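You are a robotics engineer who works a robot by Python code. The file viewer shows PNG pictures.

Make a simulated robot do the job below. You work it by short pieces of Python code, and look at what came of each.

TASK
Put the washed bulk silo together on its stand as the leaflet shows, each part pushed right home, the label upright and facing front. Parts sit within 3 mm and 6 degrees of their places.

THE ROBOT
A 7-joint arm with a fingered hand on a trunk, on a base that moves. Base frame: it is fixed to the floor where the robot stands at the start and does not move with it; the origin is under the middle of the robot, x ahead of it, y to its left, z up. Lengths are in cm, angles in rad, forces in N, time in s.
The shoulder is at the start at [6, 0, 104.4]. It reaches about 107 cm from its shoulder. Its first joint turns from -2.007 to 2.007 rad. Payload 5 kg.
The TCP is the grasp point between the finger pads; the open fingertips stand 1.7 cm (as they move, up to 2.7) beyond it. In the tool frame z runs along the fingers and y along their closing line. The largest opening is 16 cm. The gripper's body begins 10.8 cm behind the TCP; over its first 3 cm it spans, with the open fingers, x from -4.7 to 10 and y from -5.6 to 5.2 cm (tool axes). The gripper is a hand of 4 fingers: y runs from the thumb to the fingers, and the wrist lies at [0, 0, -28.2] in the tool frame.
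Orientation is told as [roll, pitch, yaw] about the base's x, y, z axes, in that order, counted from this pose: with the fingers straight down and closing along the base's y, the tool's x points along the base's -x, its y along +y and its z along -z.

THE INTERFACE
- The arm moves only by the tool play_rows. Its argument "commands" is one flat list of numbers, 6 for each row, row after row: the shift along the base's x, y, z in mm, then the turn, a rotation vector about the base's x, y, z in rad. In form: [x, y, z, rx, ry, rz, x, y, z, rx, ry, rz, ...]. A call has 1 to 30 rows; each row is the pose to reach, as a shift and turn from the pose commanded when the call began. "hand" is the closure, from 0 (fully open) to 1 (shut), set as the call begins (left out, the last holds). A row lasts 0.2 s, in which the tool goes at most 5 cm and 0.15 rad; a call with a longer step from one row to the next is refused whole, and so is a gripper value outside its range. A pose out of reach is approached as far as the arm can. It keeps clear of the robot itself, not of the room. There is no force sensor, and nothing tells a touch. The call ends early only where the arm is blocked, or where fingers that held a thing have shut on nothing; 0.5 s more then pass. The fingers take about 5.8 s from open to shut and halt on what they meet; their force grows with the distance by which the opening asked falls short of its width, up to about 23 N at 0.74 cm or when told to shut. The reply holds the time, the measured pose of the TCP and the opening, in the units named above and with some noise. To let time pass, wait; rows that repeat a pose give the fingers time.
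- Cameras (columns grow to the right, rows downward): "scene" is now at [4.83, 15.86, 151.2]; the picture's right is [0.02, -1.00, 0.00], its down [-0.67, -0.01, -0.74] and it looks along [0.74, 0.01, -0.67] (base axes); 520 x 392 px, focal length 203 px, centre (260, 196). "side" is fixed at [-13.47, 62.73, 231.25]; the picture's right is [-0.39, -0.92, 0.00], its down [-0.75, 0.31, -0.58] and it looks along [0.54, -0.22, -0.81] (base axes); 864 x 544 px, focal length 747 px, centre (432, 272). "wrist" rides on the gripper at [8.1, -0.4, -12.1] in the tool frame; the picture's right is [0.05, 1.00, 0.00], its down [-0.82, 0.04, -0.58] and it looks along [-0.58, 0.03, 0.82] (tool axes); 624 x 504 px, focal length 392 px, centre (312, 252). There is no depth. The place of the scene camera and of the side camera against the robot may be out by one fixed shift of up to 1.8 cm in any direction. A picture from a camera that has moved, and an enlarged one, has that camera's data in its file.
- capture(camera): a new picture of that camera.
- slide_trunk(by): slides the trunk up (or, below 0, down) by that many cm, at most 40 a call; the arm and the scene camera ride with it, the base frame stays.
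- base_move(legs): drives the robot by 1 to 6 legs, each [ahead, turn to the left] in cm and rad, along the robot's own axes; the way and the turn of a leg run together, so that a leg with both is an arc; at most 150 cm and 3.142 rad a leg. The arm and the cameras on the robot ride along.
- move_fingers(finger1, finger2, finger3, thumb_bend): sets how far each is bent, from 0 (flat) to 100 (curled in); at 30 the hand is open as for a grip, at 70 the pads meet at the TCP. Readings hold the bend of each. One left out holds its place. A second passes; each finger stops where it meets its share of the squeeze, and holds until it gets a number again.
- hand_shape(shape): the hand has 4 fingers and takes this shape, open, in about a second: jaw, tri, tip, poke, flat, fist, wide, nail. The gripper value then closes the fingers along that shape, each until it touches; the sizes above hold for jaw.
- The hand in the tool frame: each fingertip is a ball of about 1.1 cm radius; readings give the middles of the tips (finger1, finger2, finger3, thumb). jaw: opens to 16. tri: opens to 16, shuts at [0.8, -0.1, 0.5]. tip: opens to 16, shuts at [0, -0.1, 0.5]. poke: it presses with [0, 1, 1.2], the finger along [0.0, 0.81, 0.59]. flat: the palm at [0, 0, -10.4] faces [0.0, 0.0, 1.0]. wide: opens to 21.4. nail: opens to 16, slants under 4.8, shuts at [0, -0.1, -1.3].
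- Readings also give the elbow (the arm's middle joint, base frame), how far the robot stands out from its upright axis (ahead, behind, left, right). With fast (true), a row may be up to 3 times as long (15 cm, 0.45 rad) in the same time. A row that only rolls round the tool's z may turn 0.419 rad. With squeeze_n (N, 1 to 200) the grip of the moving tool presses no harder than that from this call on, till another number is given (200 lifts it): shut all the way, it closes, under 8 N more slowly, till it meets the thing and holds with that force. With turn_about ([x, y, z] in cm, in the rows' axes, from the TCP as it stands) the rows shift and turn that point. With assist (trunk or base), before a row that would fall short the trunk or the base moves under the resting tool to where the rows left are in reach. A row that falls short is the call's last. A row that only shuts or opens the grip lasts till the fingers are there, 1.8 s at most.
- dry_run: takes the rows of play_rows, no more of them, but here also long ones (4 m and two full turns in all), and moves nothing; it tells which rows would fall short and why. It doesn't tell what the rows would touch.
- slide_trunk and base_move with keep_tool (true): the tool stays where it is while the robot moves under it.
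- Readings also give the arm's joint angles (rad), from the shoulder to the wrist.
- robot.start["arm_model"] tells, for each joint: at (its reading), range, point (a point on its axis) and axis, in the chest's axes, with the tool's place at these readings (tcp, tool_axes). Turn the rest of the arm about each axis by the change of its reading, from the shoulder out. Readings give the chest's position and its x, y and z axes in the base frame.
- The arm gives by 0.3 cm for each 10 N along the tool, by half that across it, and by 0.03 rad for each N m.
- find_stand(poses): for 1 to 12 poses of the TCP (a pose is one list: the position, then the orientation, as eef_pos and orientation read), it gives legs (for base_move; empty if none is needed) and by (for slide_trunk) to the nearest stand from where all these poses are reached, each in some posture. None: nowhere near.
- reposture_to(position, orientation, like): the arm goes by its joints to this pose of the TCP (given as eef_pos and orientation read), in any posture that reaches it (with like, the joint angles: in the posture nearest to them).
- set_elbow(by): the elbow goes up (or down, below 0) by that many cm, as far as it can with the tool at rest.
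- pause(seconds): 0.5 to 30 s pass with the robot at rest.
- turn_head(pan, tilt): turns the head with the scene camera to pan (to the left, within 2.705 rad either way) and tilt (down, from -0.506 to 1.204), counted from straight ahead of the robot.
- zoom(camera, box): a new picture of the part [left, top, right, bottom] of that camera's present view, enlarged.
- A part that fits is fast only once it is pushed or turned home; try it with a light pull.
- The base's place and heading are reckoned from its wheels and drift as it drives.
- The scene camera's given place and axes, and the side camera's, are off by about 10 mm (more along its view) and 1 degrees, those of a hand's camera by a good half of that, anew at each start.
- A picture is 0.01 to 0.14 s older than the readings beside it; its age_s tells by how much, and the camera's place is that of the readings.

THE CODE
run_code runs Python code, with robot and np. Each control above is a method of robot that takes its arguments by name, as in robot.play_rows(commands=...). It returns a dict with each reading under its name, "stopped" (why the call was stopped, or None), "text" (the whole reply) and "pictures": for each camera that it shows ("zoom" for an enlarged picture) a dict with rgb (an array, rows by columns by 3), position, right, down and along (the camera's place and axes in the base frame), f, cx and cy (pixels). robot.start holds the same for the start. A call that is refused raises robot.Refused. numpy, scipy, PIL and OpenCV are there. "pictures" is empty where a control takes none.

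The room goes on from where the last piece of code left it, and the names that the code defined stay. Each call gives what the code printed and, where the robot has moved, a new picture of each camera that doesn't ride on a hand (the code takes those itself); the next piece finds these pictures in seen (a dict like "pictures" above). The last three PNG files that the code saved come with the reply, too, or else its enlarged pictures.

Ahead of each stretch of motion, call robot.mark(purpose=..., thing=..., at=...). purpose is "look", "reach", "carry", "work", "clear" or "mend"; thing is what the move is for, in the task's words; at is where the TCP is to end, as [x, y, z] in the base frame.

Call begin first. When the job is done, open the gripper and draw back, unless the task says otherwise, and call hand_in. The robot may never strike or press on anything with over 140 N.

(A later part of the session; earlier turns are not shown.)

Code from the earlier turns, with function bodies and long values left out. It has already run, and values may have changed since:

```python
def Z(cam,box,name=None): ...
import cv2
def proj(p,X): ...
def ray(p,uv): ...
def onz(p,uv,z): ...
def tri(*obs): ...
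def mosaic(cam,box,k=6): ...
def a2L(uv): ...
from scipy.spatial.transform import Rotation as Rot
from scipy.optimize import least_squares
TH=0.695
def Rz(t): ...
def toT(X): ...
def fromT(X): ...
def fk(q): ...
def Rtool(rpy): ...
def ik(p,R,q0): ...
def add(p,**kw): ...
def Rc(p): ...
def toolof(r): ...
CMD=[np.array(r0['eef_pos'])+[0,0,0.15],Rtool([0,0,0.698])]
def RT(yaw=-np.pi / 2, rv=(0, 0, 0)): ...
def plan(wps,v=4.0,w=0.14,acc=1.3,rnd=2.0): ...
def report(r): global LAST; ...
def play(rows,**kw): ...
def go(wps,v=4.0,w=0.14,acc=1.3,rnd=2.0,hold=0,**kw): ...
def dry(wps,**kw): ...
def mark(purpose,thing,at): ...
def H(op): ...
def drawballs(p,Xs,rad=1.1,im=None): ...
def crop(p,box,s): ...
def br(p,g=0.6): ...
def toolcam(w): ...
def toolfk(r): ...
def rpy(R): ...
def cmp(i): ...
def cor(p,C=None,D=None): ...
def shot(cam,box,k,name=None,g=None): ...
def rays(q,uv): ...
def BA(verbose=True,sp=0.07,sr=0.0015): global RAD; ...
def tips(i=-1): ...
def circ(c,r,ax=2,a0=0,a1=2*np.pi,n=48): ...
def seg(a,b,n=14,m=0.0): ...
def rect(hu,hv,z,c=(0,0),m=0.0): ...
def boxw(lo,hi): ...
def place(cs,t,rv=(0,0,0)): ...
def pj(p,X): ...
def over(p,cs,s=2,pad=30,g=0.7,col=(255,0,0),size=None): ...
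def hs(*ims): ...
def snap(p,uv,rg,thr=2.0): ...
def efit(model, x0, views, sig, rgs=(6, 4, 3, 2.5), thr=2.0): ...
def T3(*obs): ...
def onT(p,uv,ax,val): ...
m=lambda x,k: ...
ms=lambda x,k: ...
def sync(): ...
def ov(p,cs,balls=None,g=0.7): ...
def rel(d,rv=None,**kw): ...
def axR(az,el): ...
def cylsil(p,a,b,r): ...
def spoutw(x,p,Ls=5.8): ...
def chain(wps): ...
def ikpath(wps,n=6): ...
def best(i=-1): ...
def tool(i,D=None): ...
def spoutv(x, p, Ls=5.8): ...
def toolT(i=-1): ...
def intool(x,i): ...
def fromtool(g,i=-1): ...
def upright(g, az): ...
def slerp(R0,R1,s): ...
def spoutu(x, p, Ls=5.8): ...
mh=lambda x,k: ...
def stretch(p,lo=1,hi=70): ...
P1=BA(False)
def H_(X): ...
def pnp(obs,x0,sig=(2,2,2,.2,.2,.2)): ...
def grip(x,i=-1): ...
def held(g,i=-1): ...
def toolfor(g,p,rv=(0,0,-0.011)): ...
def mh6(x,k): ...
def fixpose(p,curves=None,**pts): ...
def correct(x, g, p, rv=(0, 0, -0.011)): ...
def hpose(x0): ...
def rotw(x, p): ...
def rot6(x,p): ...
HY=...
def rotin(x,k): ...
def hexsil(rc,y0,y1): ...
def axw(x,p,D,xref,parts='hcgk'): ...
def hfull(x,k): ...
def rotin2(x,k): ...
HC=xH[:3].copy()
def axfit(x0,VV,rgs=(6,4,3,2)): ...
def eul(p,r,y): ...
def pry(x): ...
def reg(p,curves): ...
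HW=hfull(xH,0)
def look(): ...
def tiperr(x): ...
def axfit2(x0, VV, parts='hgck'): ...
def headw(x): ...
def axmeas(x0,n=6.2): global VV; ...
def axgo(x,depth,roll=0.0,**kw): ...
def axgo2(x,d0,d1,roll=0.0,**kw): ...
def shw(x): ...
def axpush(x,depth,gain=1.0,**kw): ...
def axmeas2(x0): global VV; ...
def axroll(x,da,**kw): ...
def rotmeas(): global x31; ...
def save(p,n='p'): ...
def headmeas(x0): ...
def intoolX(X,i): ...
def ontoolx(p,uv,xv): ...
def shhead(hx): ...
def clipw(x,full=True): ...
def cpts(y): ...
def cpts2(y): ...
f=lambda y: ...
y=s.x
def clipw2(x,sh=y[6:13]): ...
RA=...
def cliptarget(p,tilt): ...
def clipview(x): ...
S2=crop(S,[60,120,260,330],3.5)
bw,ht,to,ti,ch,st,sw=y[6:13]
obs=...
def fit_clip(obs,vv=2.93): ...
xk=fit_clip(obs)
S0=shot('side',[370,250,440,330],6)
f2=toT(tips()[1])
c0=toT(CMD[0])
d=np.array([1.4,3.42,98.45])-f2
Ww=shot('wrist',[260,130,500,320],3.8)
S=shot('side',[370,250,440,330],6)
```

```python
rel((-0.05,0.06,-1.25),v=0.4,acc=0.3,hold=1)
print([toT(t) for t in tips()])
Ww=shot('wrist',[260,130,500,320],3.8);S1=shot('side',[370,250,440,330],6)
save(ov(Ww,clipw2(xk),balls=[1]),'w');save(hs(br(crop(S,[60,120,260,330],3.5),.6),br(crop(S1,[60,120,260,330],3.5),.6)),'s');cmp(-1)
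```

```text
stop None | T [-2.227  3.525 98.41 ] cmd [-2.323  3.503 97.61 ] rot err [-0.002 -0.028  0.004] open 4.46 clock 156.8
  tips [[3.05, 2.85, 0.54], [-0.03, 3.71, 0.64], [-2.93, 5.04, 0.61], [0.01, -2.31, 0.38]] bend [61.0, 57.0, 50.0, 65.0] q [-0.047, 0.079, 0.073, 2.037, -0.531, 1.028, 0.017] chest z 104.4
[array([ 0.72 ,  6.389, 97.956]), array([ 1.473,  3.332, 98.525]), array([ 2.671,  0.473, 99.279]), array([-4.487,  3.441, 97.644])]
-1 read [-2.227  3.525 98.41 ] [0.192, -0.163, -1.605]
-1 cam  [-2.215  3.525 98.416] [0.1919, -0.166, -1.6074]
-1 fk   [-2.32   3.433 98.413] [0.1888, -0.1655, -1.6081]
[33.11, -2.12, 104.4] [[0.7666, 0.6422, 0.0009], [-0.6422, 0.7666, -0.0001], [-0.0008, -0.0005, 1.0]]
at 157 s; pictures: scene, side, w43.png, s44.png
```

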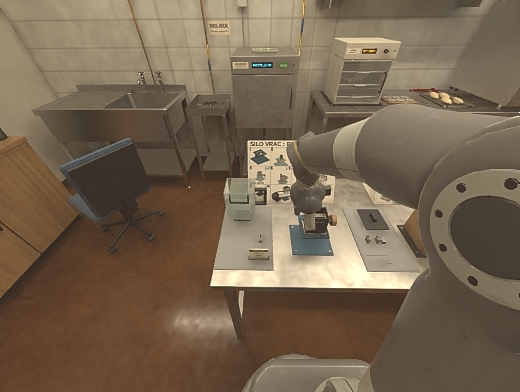

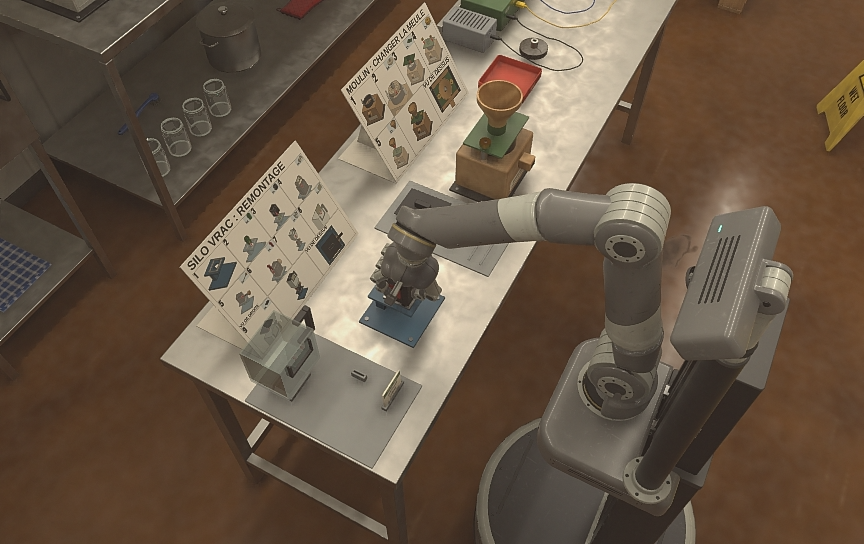

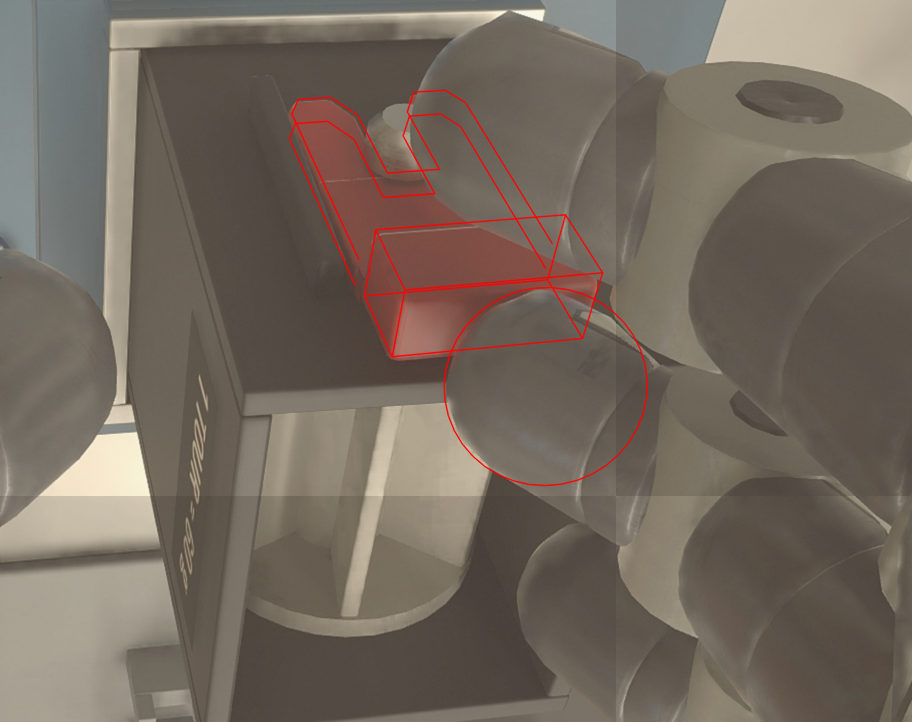

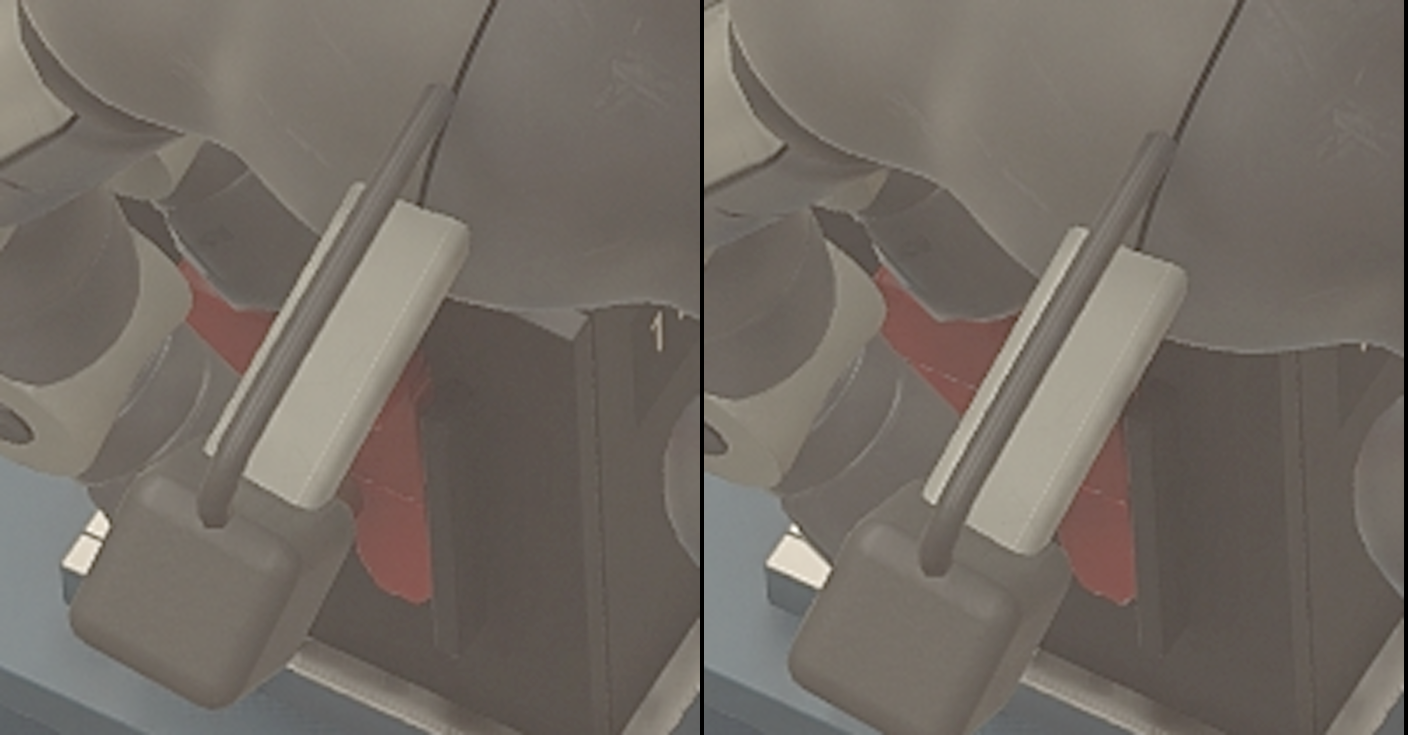

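```python
C=shot('scene',[290,195,330,235],8);save(br(crop(C,[0,0,320,320],2.6),.6),'c')
Wn=shot('wrist',[360,185,460,265],6);Wn2=crop(Wn,[0,0,600,480],1.6);save(br(Wn2,.6),'w')
```

```text
at 157 s; pictures: c45.png, w46.png
```

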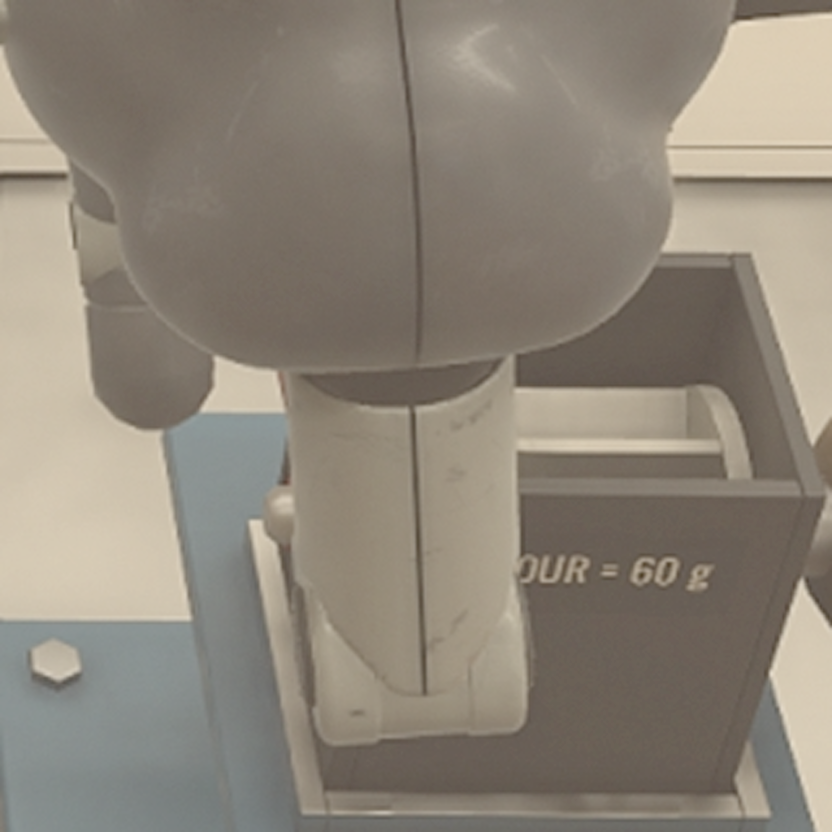

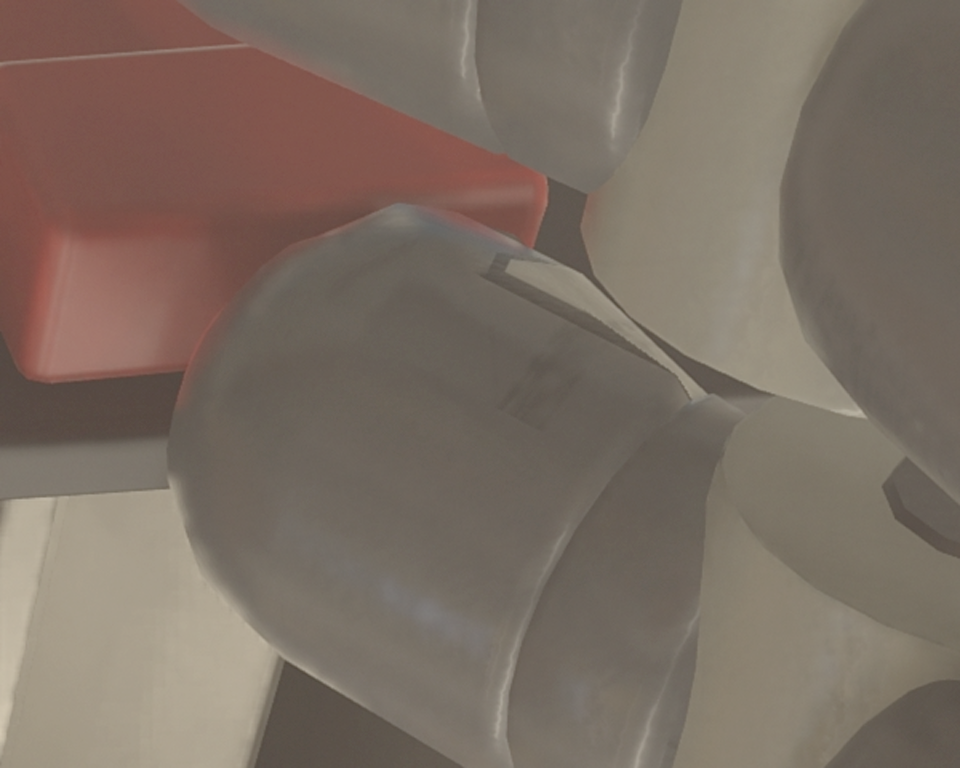

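```python
Wt=shot('wrist',[180,100,460,300],3.5)
def toolray(p,uv):
    o,d=ray(cor(p),uv);t,R=tool(p['i']);return (o-t)@R,d@R
o,d1=toolray(Wt,(750,116));_,d2=toolray(Wt,(708,369))
o1=o-np.array([3.0,2.87,.56]);o2=o-np.array([0,2.87,.56])
ab=np.linalg.lstsq(np.c_[d1,-d2],o2-o1,rcond=None)[0];print(o1+ab[0]*d1,o2+ab[1]*d2)
S12=crop(S1,[60,120,260,330],3.5)
print(T3((Wn2,(402,204)),(S12,(241,323))))
for z in(97.0,97.15,97.3,97.45): print(z,onT(Wn2,(402,204),2,z),onT(S12,(241,323),2,z),'clip corner',onT(Wn2,(548,180),2,z),onT(Wn2,(25,383),2,z))
print('wall',onT(Wn2,(100,440),2,97.357),onT(Wn2,(100,493),2,97.357))
```

```text
[ 1.02  -0.218  0.349] [ 1.021 -0.178  0.34 ]
(array([ 1.248,  4.535, 98.286]), [0.02, 0.02])
97.0 [ 1.922  3.462 97.   ] [ 1.753  3.788 97.   ] clip corner [ 2.627  3.545 97.   ] [ 0.231  2.522 97.   ]
97.15 [ 1.842  3.586 97.15 ] [ 1.696  3.876 97.15 ] clip corner [ 2.538  3.668 97.15 ] [ 0.17   2.657 97.15 ]
97.3 [ 1.761  3.71  97.3  ] [ 1.639  3.965 97.3  ] clip corner [ 2.45   3.791 97.3  ] [ 0.109  2.792 97.3  ]
97.45 [ 1.681  3.834 97.45 ] [ 1.582  4.053 97.45 ] clip corner [ 2.361  3.914 97.45 ] [ 0.048  2.927 97.45 ]
wall [ 0.514  2.445 97.357] [ 0.571  2.098 97.357]
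at 157 s; pictures: 1193_zoom.png, 1194_zoom.png, 1195_zoom.png
```

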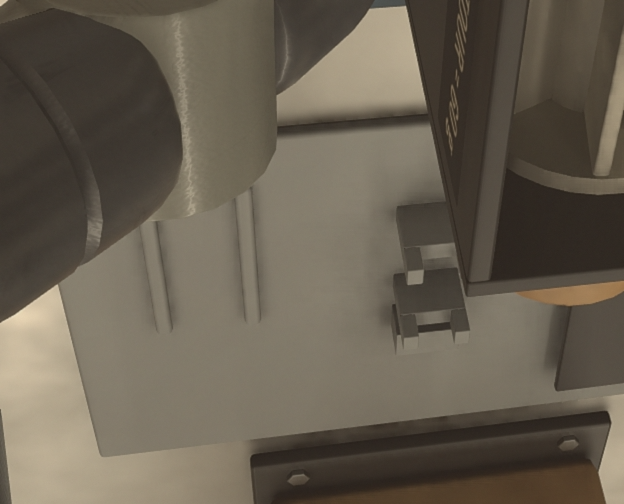

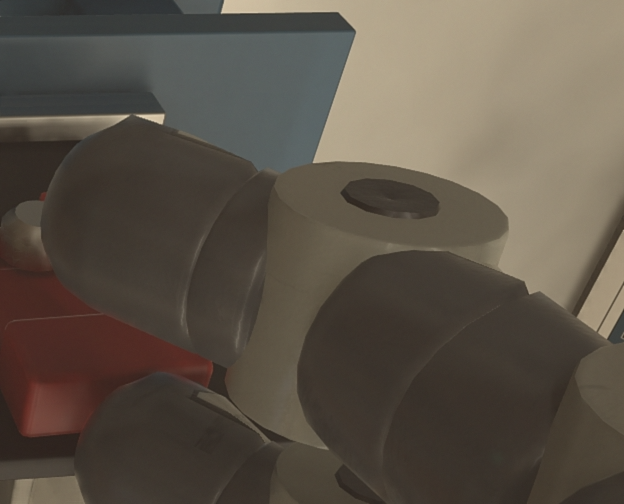

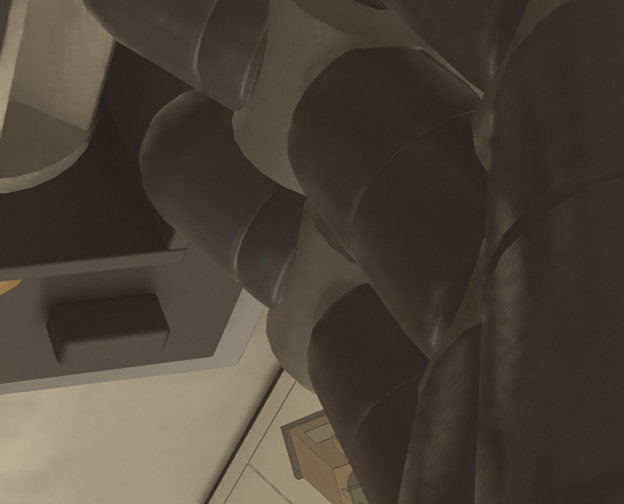

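```python
A=obs[0][0];B=shot('wrist',[270,125,450,325],4.5)
save(br(A,.6),'a');save(br(B,.6),'b')
save(hs(ov(A,HW+clipw2(xk)),ov(B,HW+clipw2(xk))),'o')
print([(i,c[0].round(2).tolist(),c[-1].round(2).tolist()) for i,c in enumerate(HW)])
```

```text
[(0, [-1.63, -3.82, 97.36], [-1.53, 1.9, 97.35]), (1, [-0.94, 2.6, 97.35], [3.66, 2.52, 97.35]), (2, [4.22, 1.79, 97.35], [4.12, -3.93, 97.36]), (3, [3.53, -4.63, 97.36], [-1.07, -4.55, 97.37]), (4, [-1.27, -3.54, 97.36], [-1.18, 1.6, 97.35]), (5, [-0.66, 2.23, 97.35], [3.36, 2.16, 97.35]), (6, [3.85, 1.51, 97.35], [3.76, -3.63, 97.36]), (7, [3.25, -4.26, 97.36], [-0.78, -4.19, 97.36]), (8, [4.23, 2.51, 96.85], [4.23, 2.49, 90.35]), (9, [-1.65, -4.54, 96.87], [-1.65, -4.55, 90.37])]
at 157 s; pictures: a47.png, b48.png, o49.png
```

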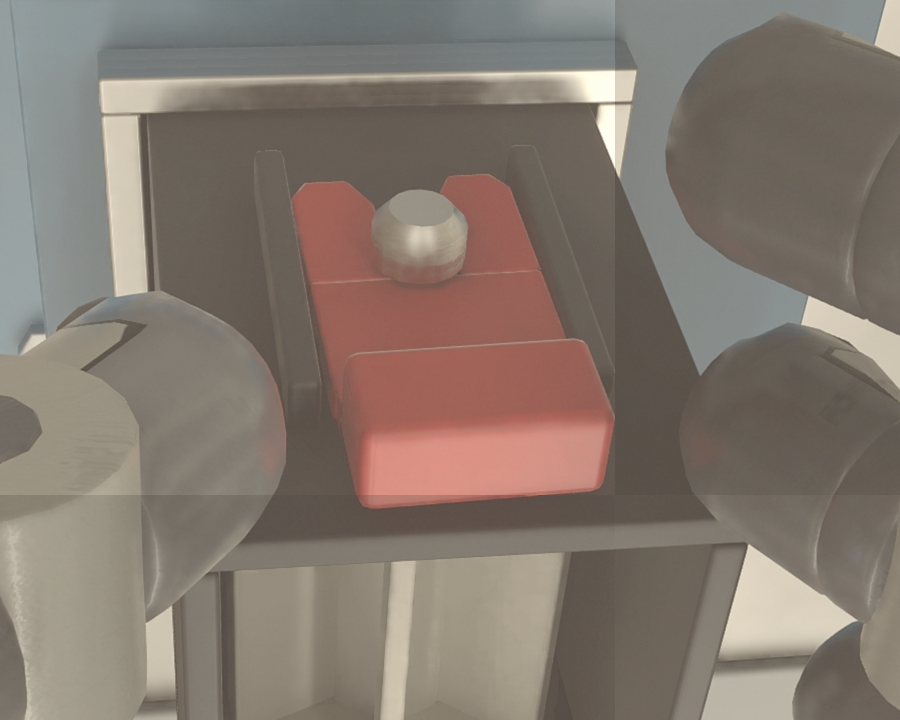

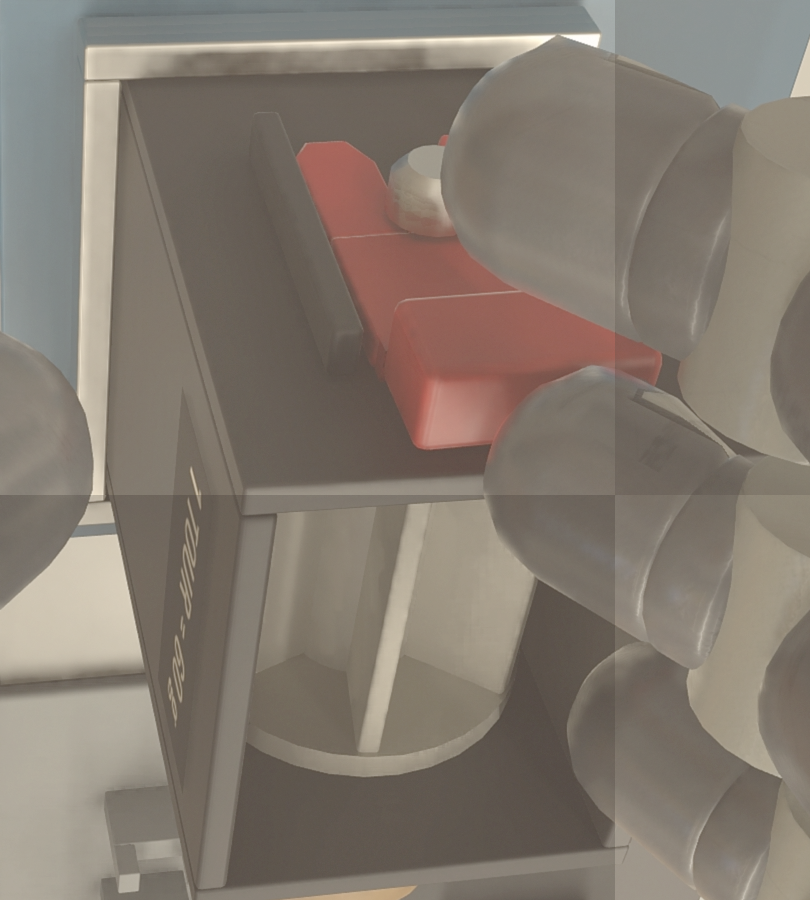

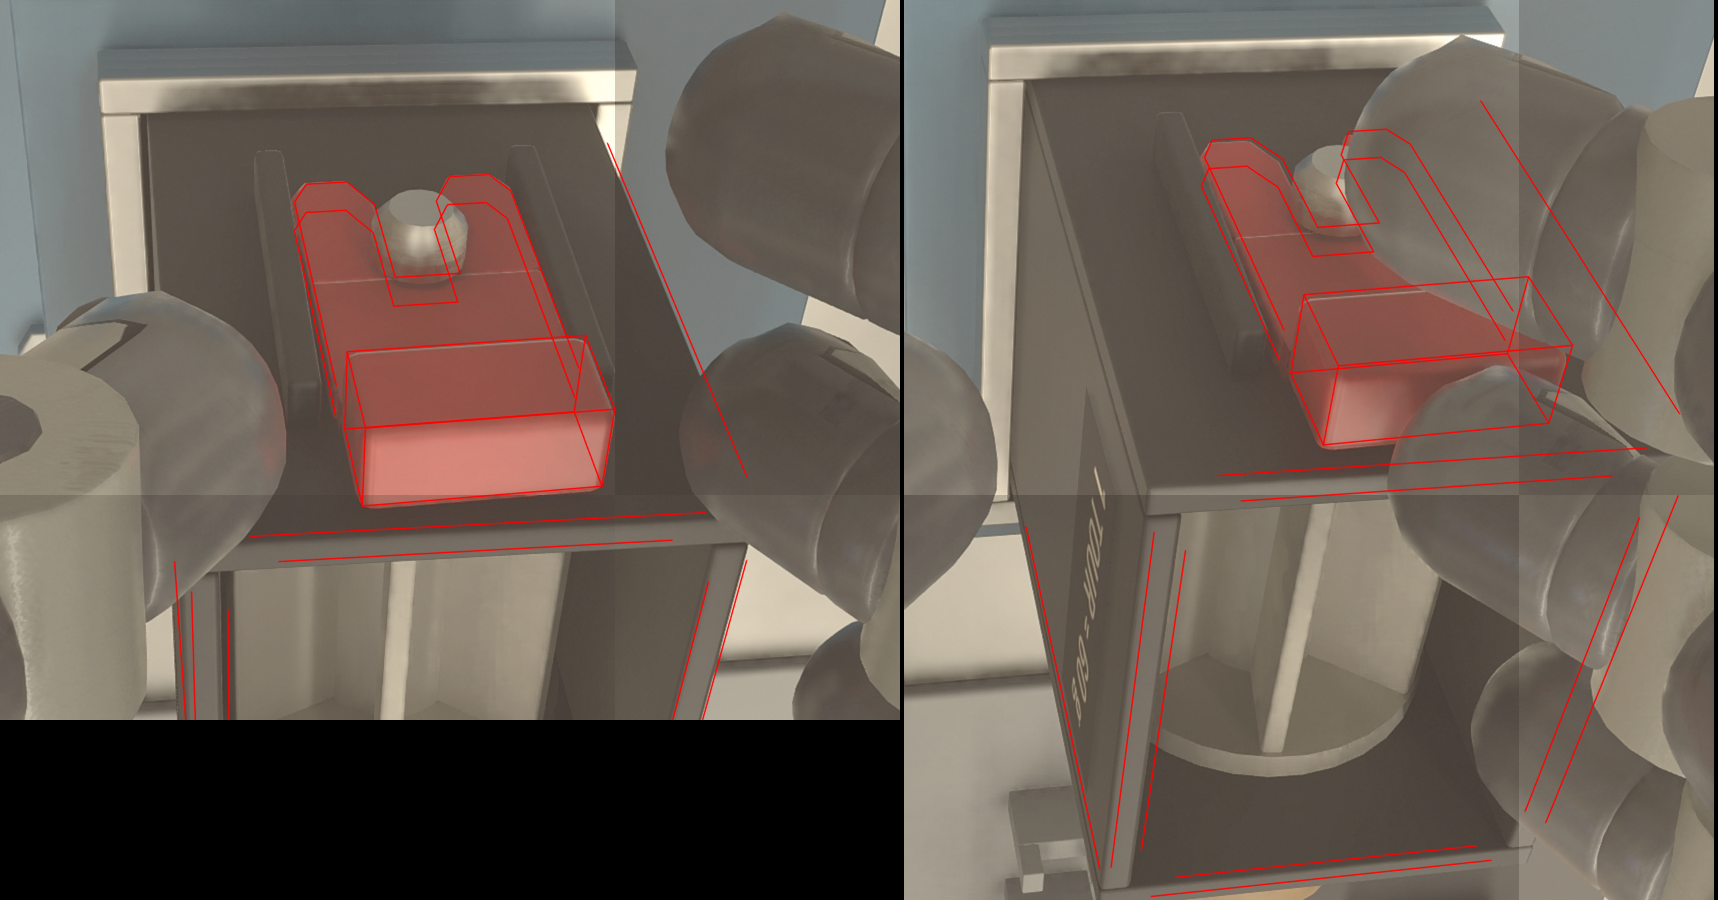

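```python
PT=dict(hin=((219,572),(276,514)),cFRT=((361,505),(417,446)),cBLT=((613,409),(661,354)),cFLB=((346,356),(397,302)),slot=((313,284),(334,239)),tip=((303,183),(308,143)),tip2=((346,181),(349,142)),rail=((318,382),(362,330)),railb=((283,152),(281,113)),rim=((100,80),(85,46)),rimB=((637,70),(601,34)))
for k,(a,b) in PT.items(): print(k,*T3((A,a),(B,b)))
P1['HinFL']=fromT(HC+Rz(HY)@np.array([-2.516,3.21,0]));P1['HinBL']=fromT(HC+Rz(HY)@np.array([2.516,3.21,0]));P1['HinFR']=fromT(HC+Rz(HY)@np.array([-2.516,-3.21,0]))
fixpose(A,None,rimFL=(100,80),rimBL=(637,70),HinFL=(219,572),HinBL=(715,545))
fixpose(B,None,rimFL=(85,46),rimBL=(601,34),HinFL=(276,514),HinFR=(226,887))
for k,(a,b) in PT.items(): print(k,*T3((A,a),(B,b)))
print([toT(t) for t in tips()])
```

```text
hin [-1.242  2.003 97.229] [0.01, 0.01]
cFRT [ 0.178  2.684 97.116] [0.01, 0.01]
cBLT [ 2.693  3.467 96.841] [0.04, 0.04]
cFLB [ 0.147  3.616 95.941] [0.01, 0.01]
slot [ 0.04   3.007 93.887] [0.02, 0.02]
tip [ 0.098  3.215 92.203] [0.03, 0.03]
tip2 [ 0.604  3.198 92.182] [0.03, 0.03]
rail [-0.102  3.114 95.712] [0.02, 0.02]
railb [-0.066  3.183 91.462] [0.02, 0.02]
rim [-2.183  3.067 89.448] [0.02, 0.02]
rimB [ 4.785  2.967 89.438] [0.03, 0.03]
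pose fix [ 0.087  0.118 -0.046 -0.005  0.002  0.001] rms 1.64
pose fix [ 0.059  0.094 -0.075 -0.005  0.003  0.   ] rms 1.82
hin [-1.179  2.151 97.286] [0.0, 0.0]
cFRT [ 0.22   2.837 97.181] [0.0, 0.0]
cBLT [ 2.692  3.628 96.918] [0.02, 0.02]
cFLB [ 0.186  3.748 96.011] [0.0, 0.0]
slot [ 0.074  3.132 93.969] [0.01, 0.01]
tip [ 0.126  3.326 92.291] [0.01, 0.01]
tip2 [ 0.624  3.312 92.273] [0.02, 0.02]
rail [-0.06   3.249 95.783] [0.0, 0.0]
railb [-0.04   3.289 91.553] [0.0, 0.0]
rim [-2.143  3.147 89.529] [0.0, 0.0]
rimB [ 4.737  3.092 89.566] [0.01, 0.01]
[array([ 0.822,  6.423, 97.859]), array([ 1.579,  3.367, 98.43 ]), array([ 2.781,  0.51 , 99.183]), array([-4.386,  3.474, 97.58 ])]
at 157 s; pictures: none, as the robot has not moved
```

```python
c0=toT(CMD[0]);R1=Rot.from_rotvec(Rz(TH)@np.array([0,0.07,0])).as_matrix()@CMD[1]
mark('work','red clip',(0.95,3.92,97.6))
go([(c0+(0,0,1.7),CMD[1]),((0.95,3.95,99.3),R1),((0.95,3.92,97.6),R1)],v=1.2,w=0.04,acc=0.6,rnd=0.5,squeeze_n=4)
print([toT(t) for t in tips()])
Ww=shot('wrist',[220,130,420,290],4.5);S0=shot('side',[370,250,440,330],6)
save(ov(Ww,clipw2(xk),balls=[1,3]),'w')
```

```text
stop None | T [ 0.993  3.952 97.62 ] cmd [ 0.95  3.92 97.6 ] rot err [-0.001  0.001 -0.001] open 4.46 clock 158.7
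  tips [[3.05, 2.85, 0.54], [0.01, 3.82, 0.71], [-2.93, 5.04, 0.61], [0.01, -2.31, 0.38]] bend [61.0, 56.0, 50.0, 65.0] q [-0.049, 0.22, 0.073, 1.868, -0.55, 1.169, -0.063] chest z 104.39
[array([ 3.903,  6.858, 96.91 ]), array([ 4.815,  3.825, 97.332]), array([ 5.955,  0.933, 98.025]), array([-1.318,  3.926, 97.095])]
at 159 s; pictures: scene, side, w50.png
```

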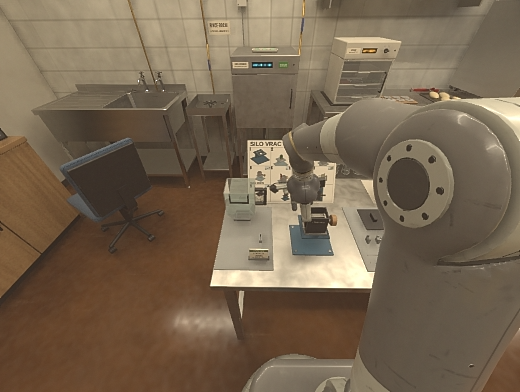

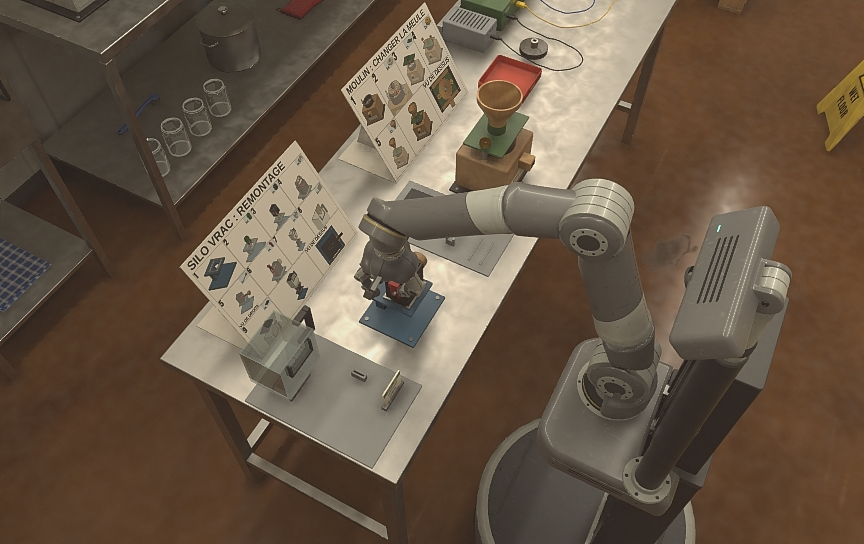

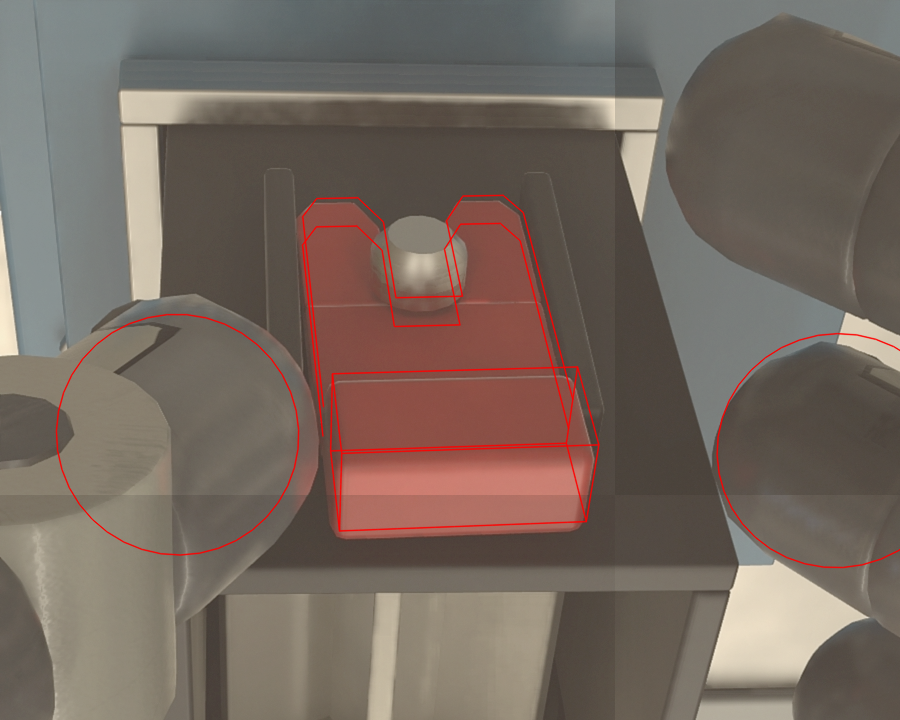

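```python
rel((0.0,-0.13,-0.35),v=0.5,acc=0.4)
report(robot.move_fingers(finger2=66,thumb_bend=67))
print([toT(t) for t in tips()])
Wa=shot('wrist',[220,130,420,290],4);S0=shot('side',[370,250,440,330],6)
save(ov(Wa,[],balls=[1,3]),'w')
```

```text
stop None | T [ 0.904  3.83  97.25 ] cmd [ 0.95  3.79 97.25] rot err [-0.001  0.    -0.001] open 4.46 clock 159.4
  tips [[3.05, 2.85, 0.54], [0.01, 3.82, 0.71], [-2.93, 5.04, 0.61], [-0.04, -2.22, 0.41]] bend [61.0, 56.0, 50.0, 65.0] q [-0.047, 0.222, 0.072, 1.876, -0.546, 1.155, -0.059] chest z 104.39
stop None | T [ 0.76  3.86 97.35] cmd [ 0.95  3.79 97.25] rot err [ 0.     0.    -0.001] open 4.15 clock 160.7
  tips [[3.05, 2.85, 0.54], [-0.04, 3.2, 0.82], [-2.93, 5.04, 0.61], [0.04, -1.77, 0.4]] bend [61.0, 59.0, 50.0, 67.0] q [-0.047, 0.222, 0.072, 1.878, -0.545, 1.155, -0.058] chest z 104.39
[array([ 3.702,  6.768, 96.509]), array([ 4.004,  3.671, 96.772]), array([ 5.751,  0.841, 97.621]), array([-0.98 ,  3.86 , 96.714])]
at 161 s; pictures: scene, side, w51.png
```

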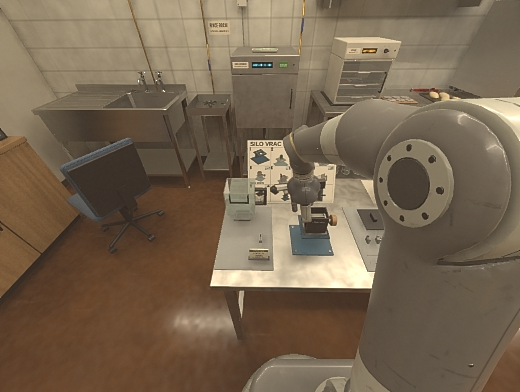

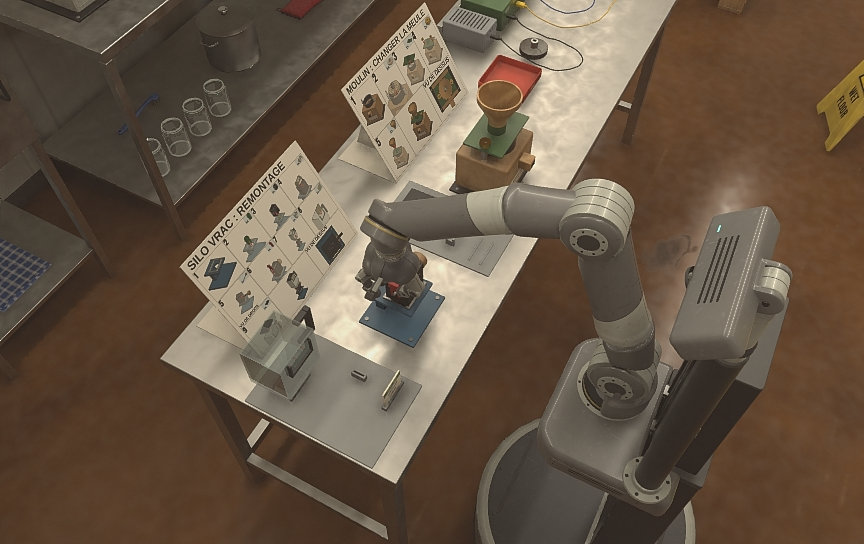

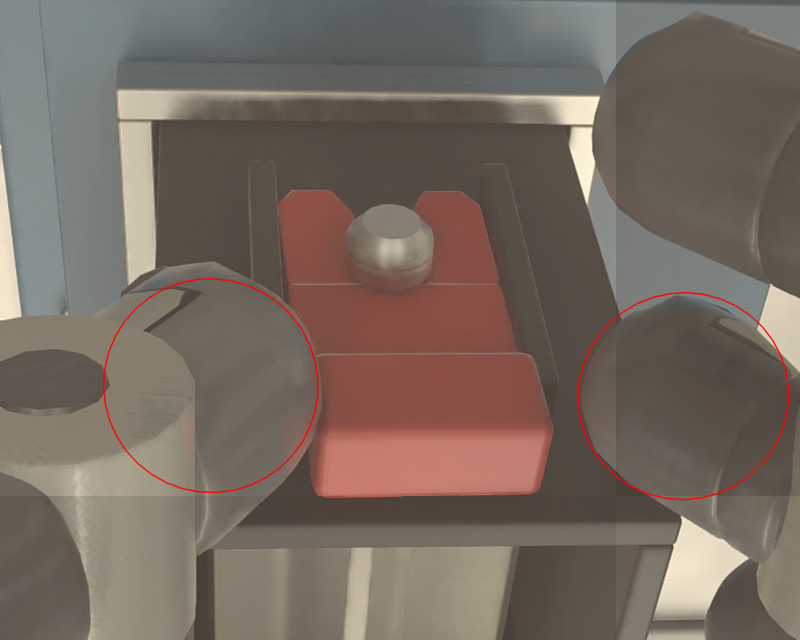

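```python
report(robot.move_fingers(finger2=66))
print([toT(t) for t in tips()])
Wa=shot('wrist',[220,130,420,290],4);S0=shot('side',[370,250,440,330],6)
if LAST['fingertips'][1][1]<2.95:
    rel((0,0,0.4),v=0.2,acc=0.2)
    print([toT(t) for t in tips()])
Wb=shot('wrist',[220,130,420,290],4);S1=shot('side',[370,250,440,330],6)
save(hs(br(Wa,.7),br(Wb,.7)),'w');save(hs(br(crop(S0,[60,120,260,330],3.5),.6),br(crop(S1,[60,120,260,330],3.5),.6)),'s')
```

```text
stop None | T [ 0.808  3.871 97.36 ] cmd [ 0.95  3.79 97.25] rot err [ 0.001 -0.002 -0.002] open 4.21 clock 161.7
  tips [[3.05, 2.85, 0.54], [0.0, 2.66, 0.7], [-2.93, 5.04, 0.61], [-0.01, -1.88, 0.38]] bend [61.0, 62.0, 50.0, 67.0] q [-0.047, 0.22, 0.072, 1.878, -0.546, 1.154, -0.058] chest z 104.39
[array([ 3.76 ,  6.763, 96.566]), array([ 3.515,  3.73 , 96.89 ]), array([ 5.809,  0.837, 97.682]), array([-1.034,  3.807, 96.779])]
stop None | T [ 1.079  3.946 97.62 ] cmd [ 0.95  3.79 97.65] rot err [-0.001 -0.001  0.003] open 4.21 clock 162.7
  tips [[3.05, 2.85, 0.54], [0.0, 2.66, 0.7], [-2.93, 5.04, 0.61], [0.0, -1.96, 0.55]] bend [61.0, 62.0, 50.0, 67.0] q [-0.047, 0.218, 0.072, 1.871, -0.546, 1.164, -0.065] chest z 104.39
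[array([ 3.877,  6.837, 96.862]), array([ 3.638,  3.804, 97.187]), array([ 5.938,  0.915, 97.977]), array([-0.975,  3.854, 96.903])]
at 163 s; pictures: scene, side, w52.png, s53.png
```

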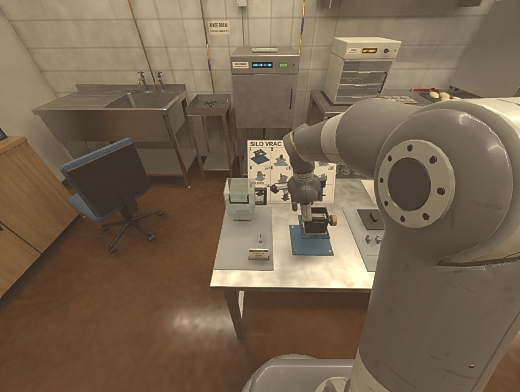

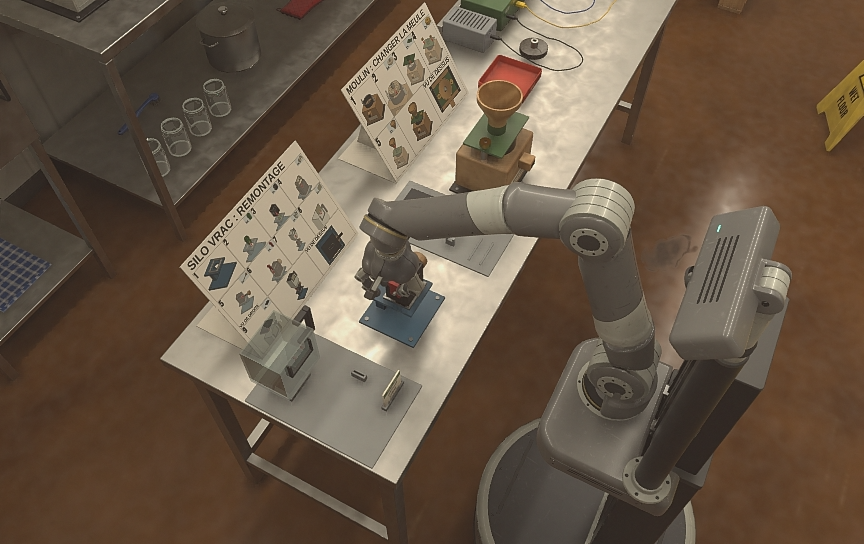

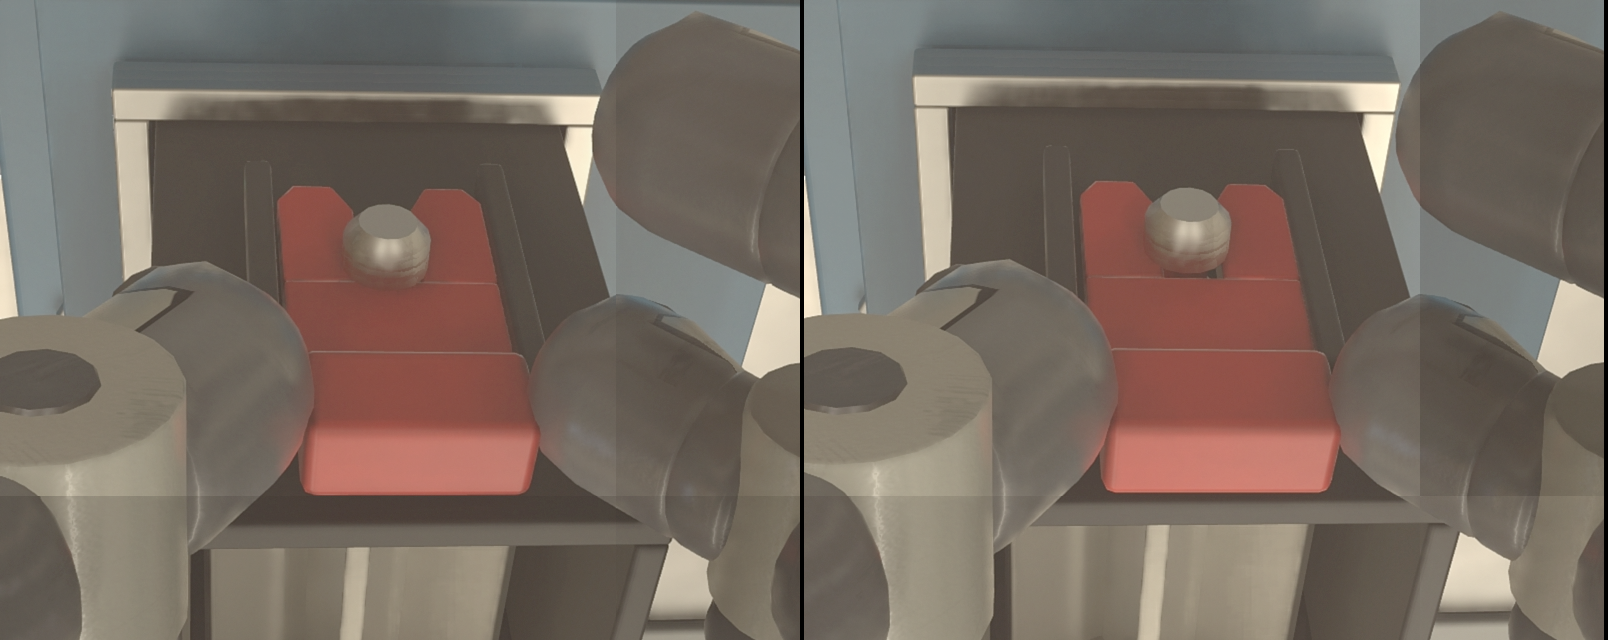

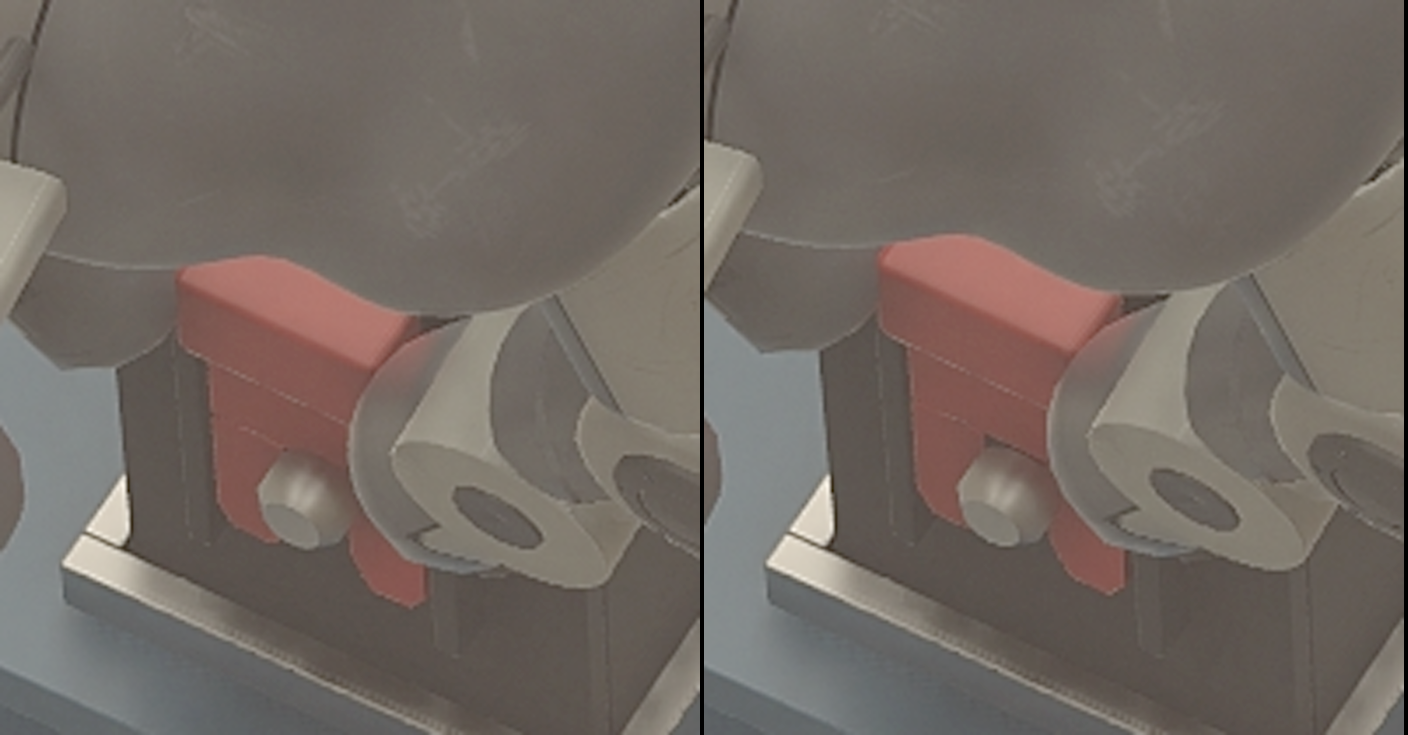

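```python
L=shot('side',[178,138,360,335],6);Lr=cv2.warpAffine(L['rgb'],cv2.getRotationMatrix2D((546,590),-48,1.15),(1200,1100));save(br(Lr,.8),'l')
Lc=shot('scene',[245,138,337,206],8);save(br(crop(Lc,[0,0,736,544],1.6),.8),'lc')
```

```text
at 163 s; pictures: l54.png, lc55.png
```

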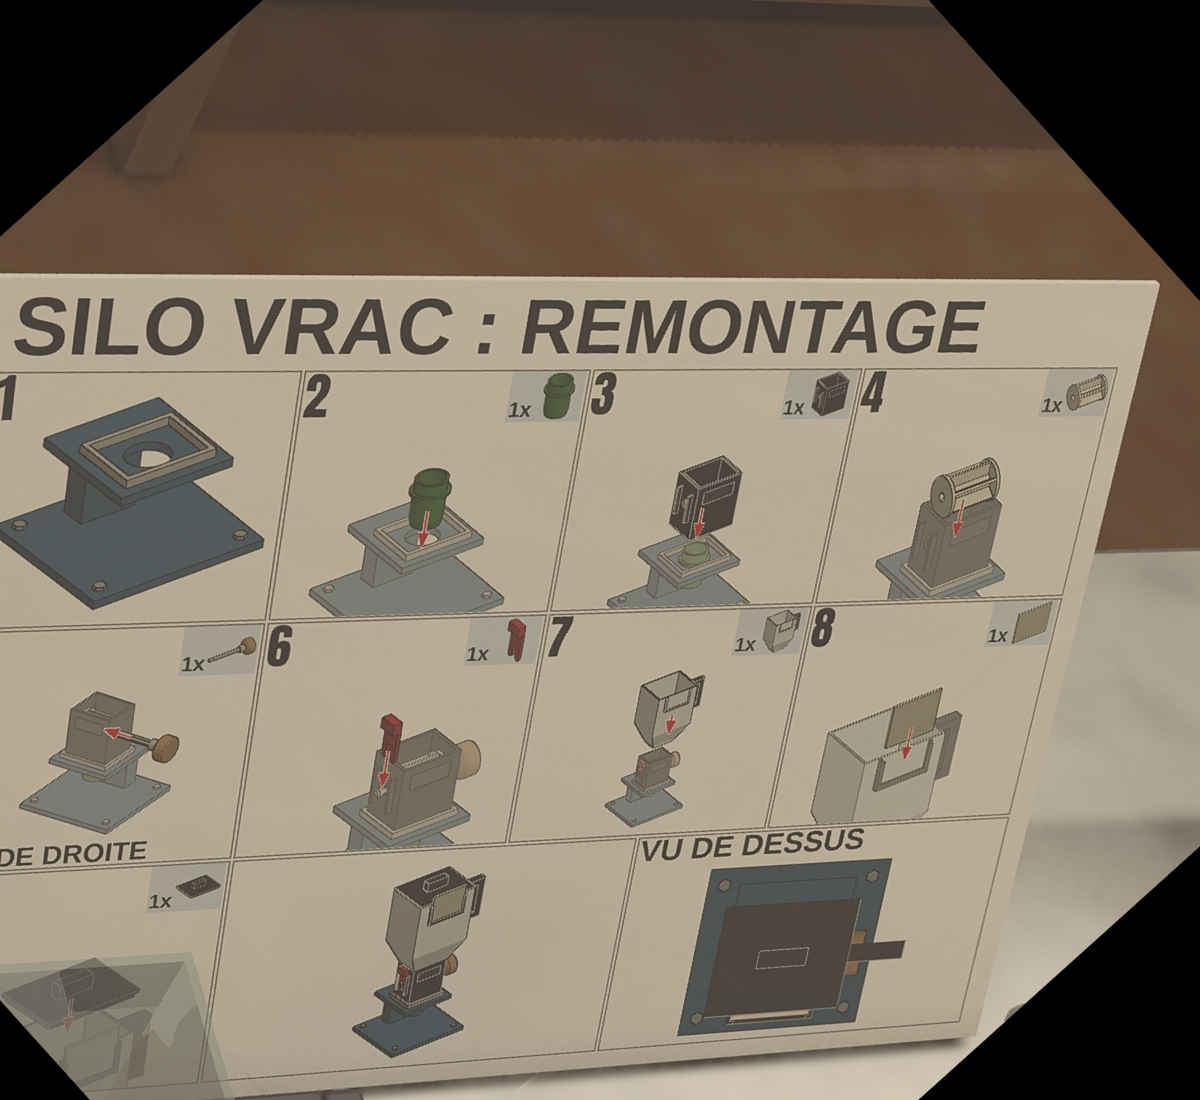

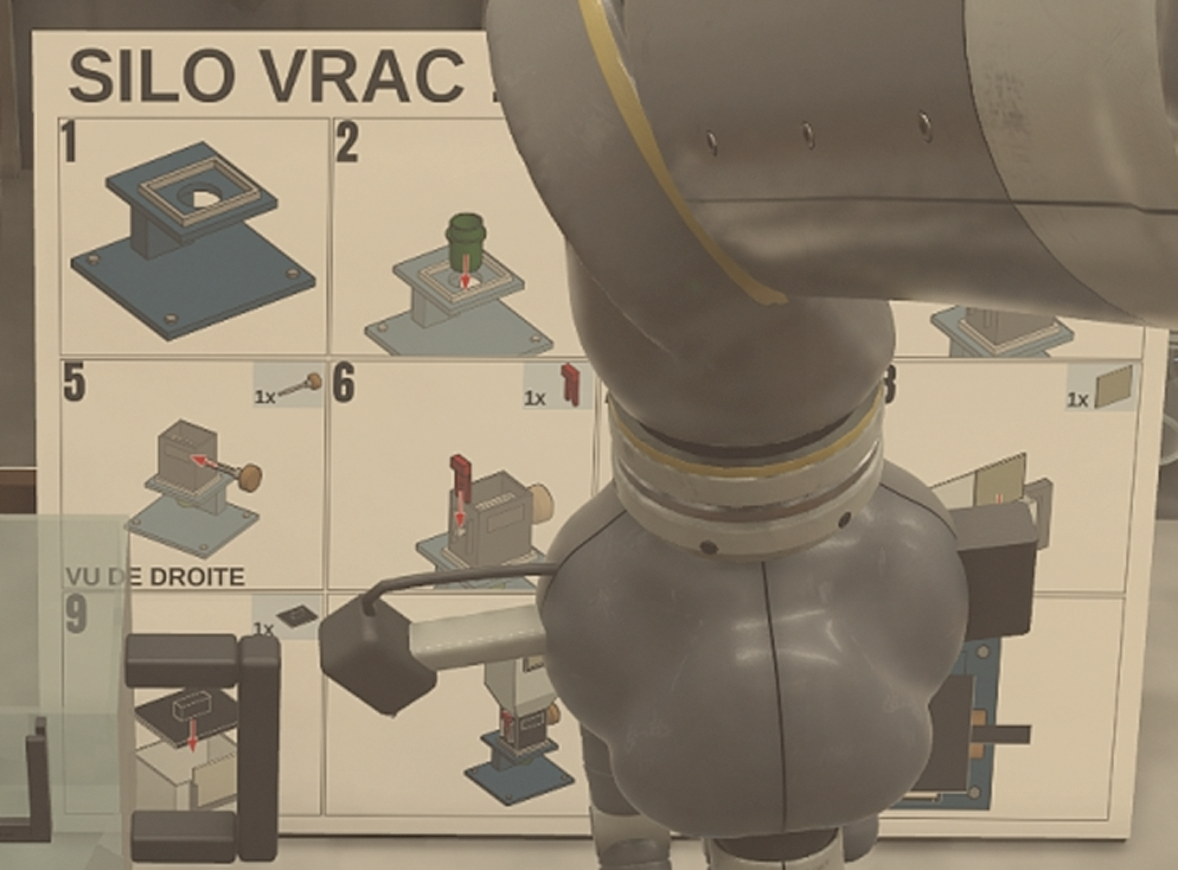

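```python
mark('mend','red clip',toT(CMD[0])+(0,0,3.7))
rel((0,0,0.9),v=0.5,acc=0.3,squeeze_n=5)
print([toT(t) for t in tips()])
Wc=shot('wrist',[220,130,420,290],4);S1=shot('side',[370,250,440,330],6)
save(hs(br(Wb,.7),br(Wc,.7)),'w');save(br(crop(S1,[60,100,260,330],3.5),.6),'s')
```

```text
stop None | T [ 1.104  3.898 98.31 ] cmd [ 0.95  3.79 98.55] rot err [ 0.    -0.003 -0.001] open 4.17 clock 163.9
  tips [[3.05, 2.85, 0.54], [-0.01, 2.56, 0.83], [-2.93, 5.04, 0.61], [0.02, -1.88, 0.3]] bend [61.0, 62.0, 50.0, 66.0] q [-0.047, 0.213, 0.072, 1.859, -0.552, 1.187, -0.077] chest z 104.39
[array([ 3.901,  6.788, 97.56 ]), array([ 3.57 ,  3.725, 97.75 ]), array([ 5.955,  0.864, 98.676]), array([-0.898,  3.873, 97.852])]
at 164 s; pictures: scene, side, w56.png, s57.png
```

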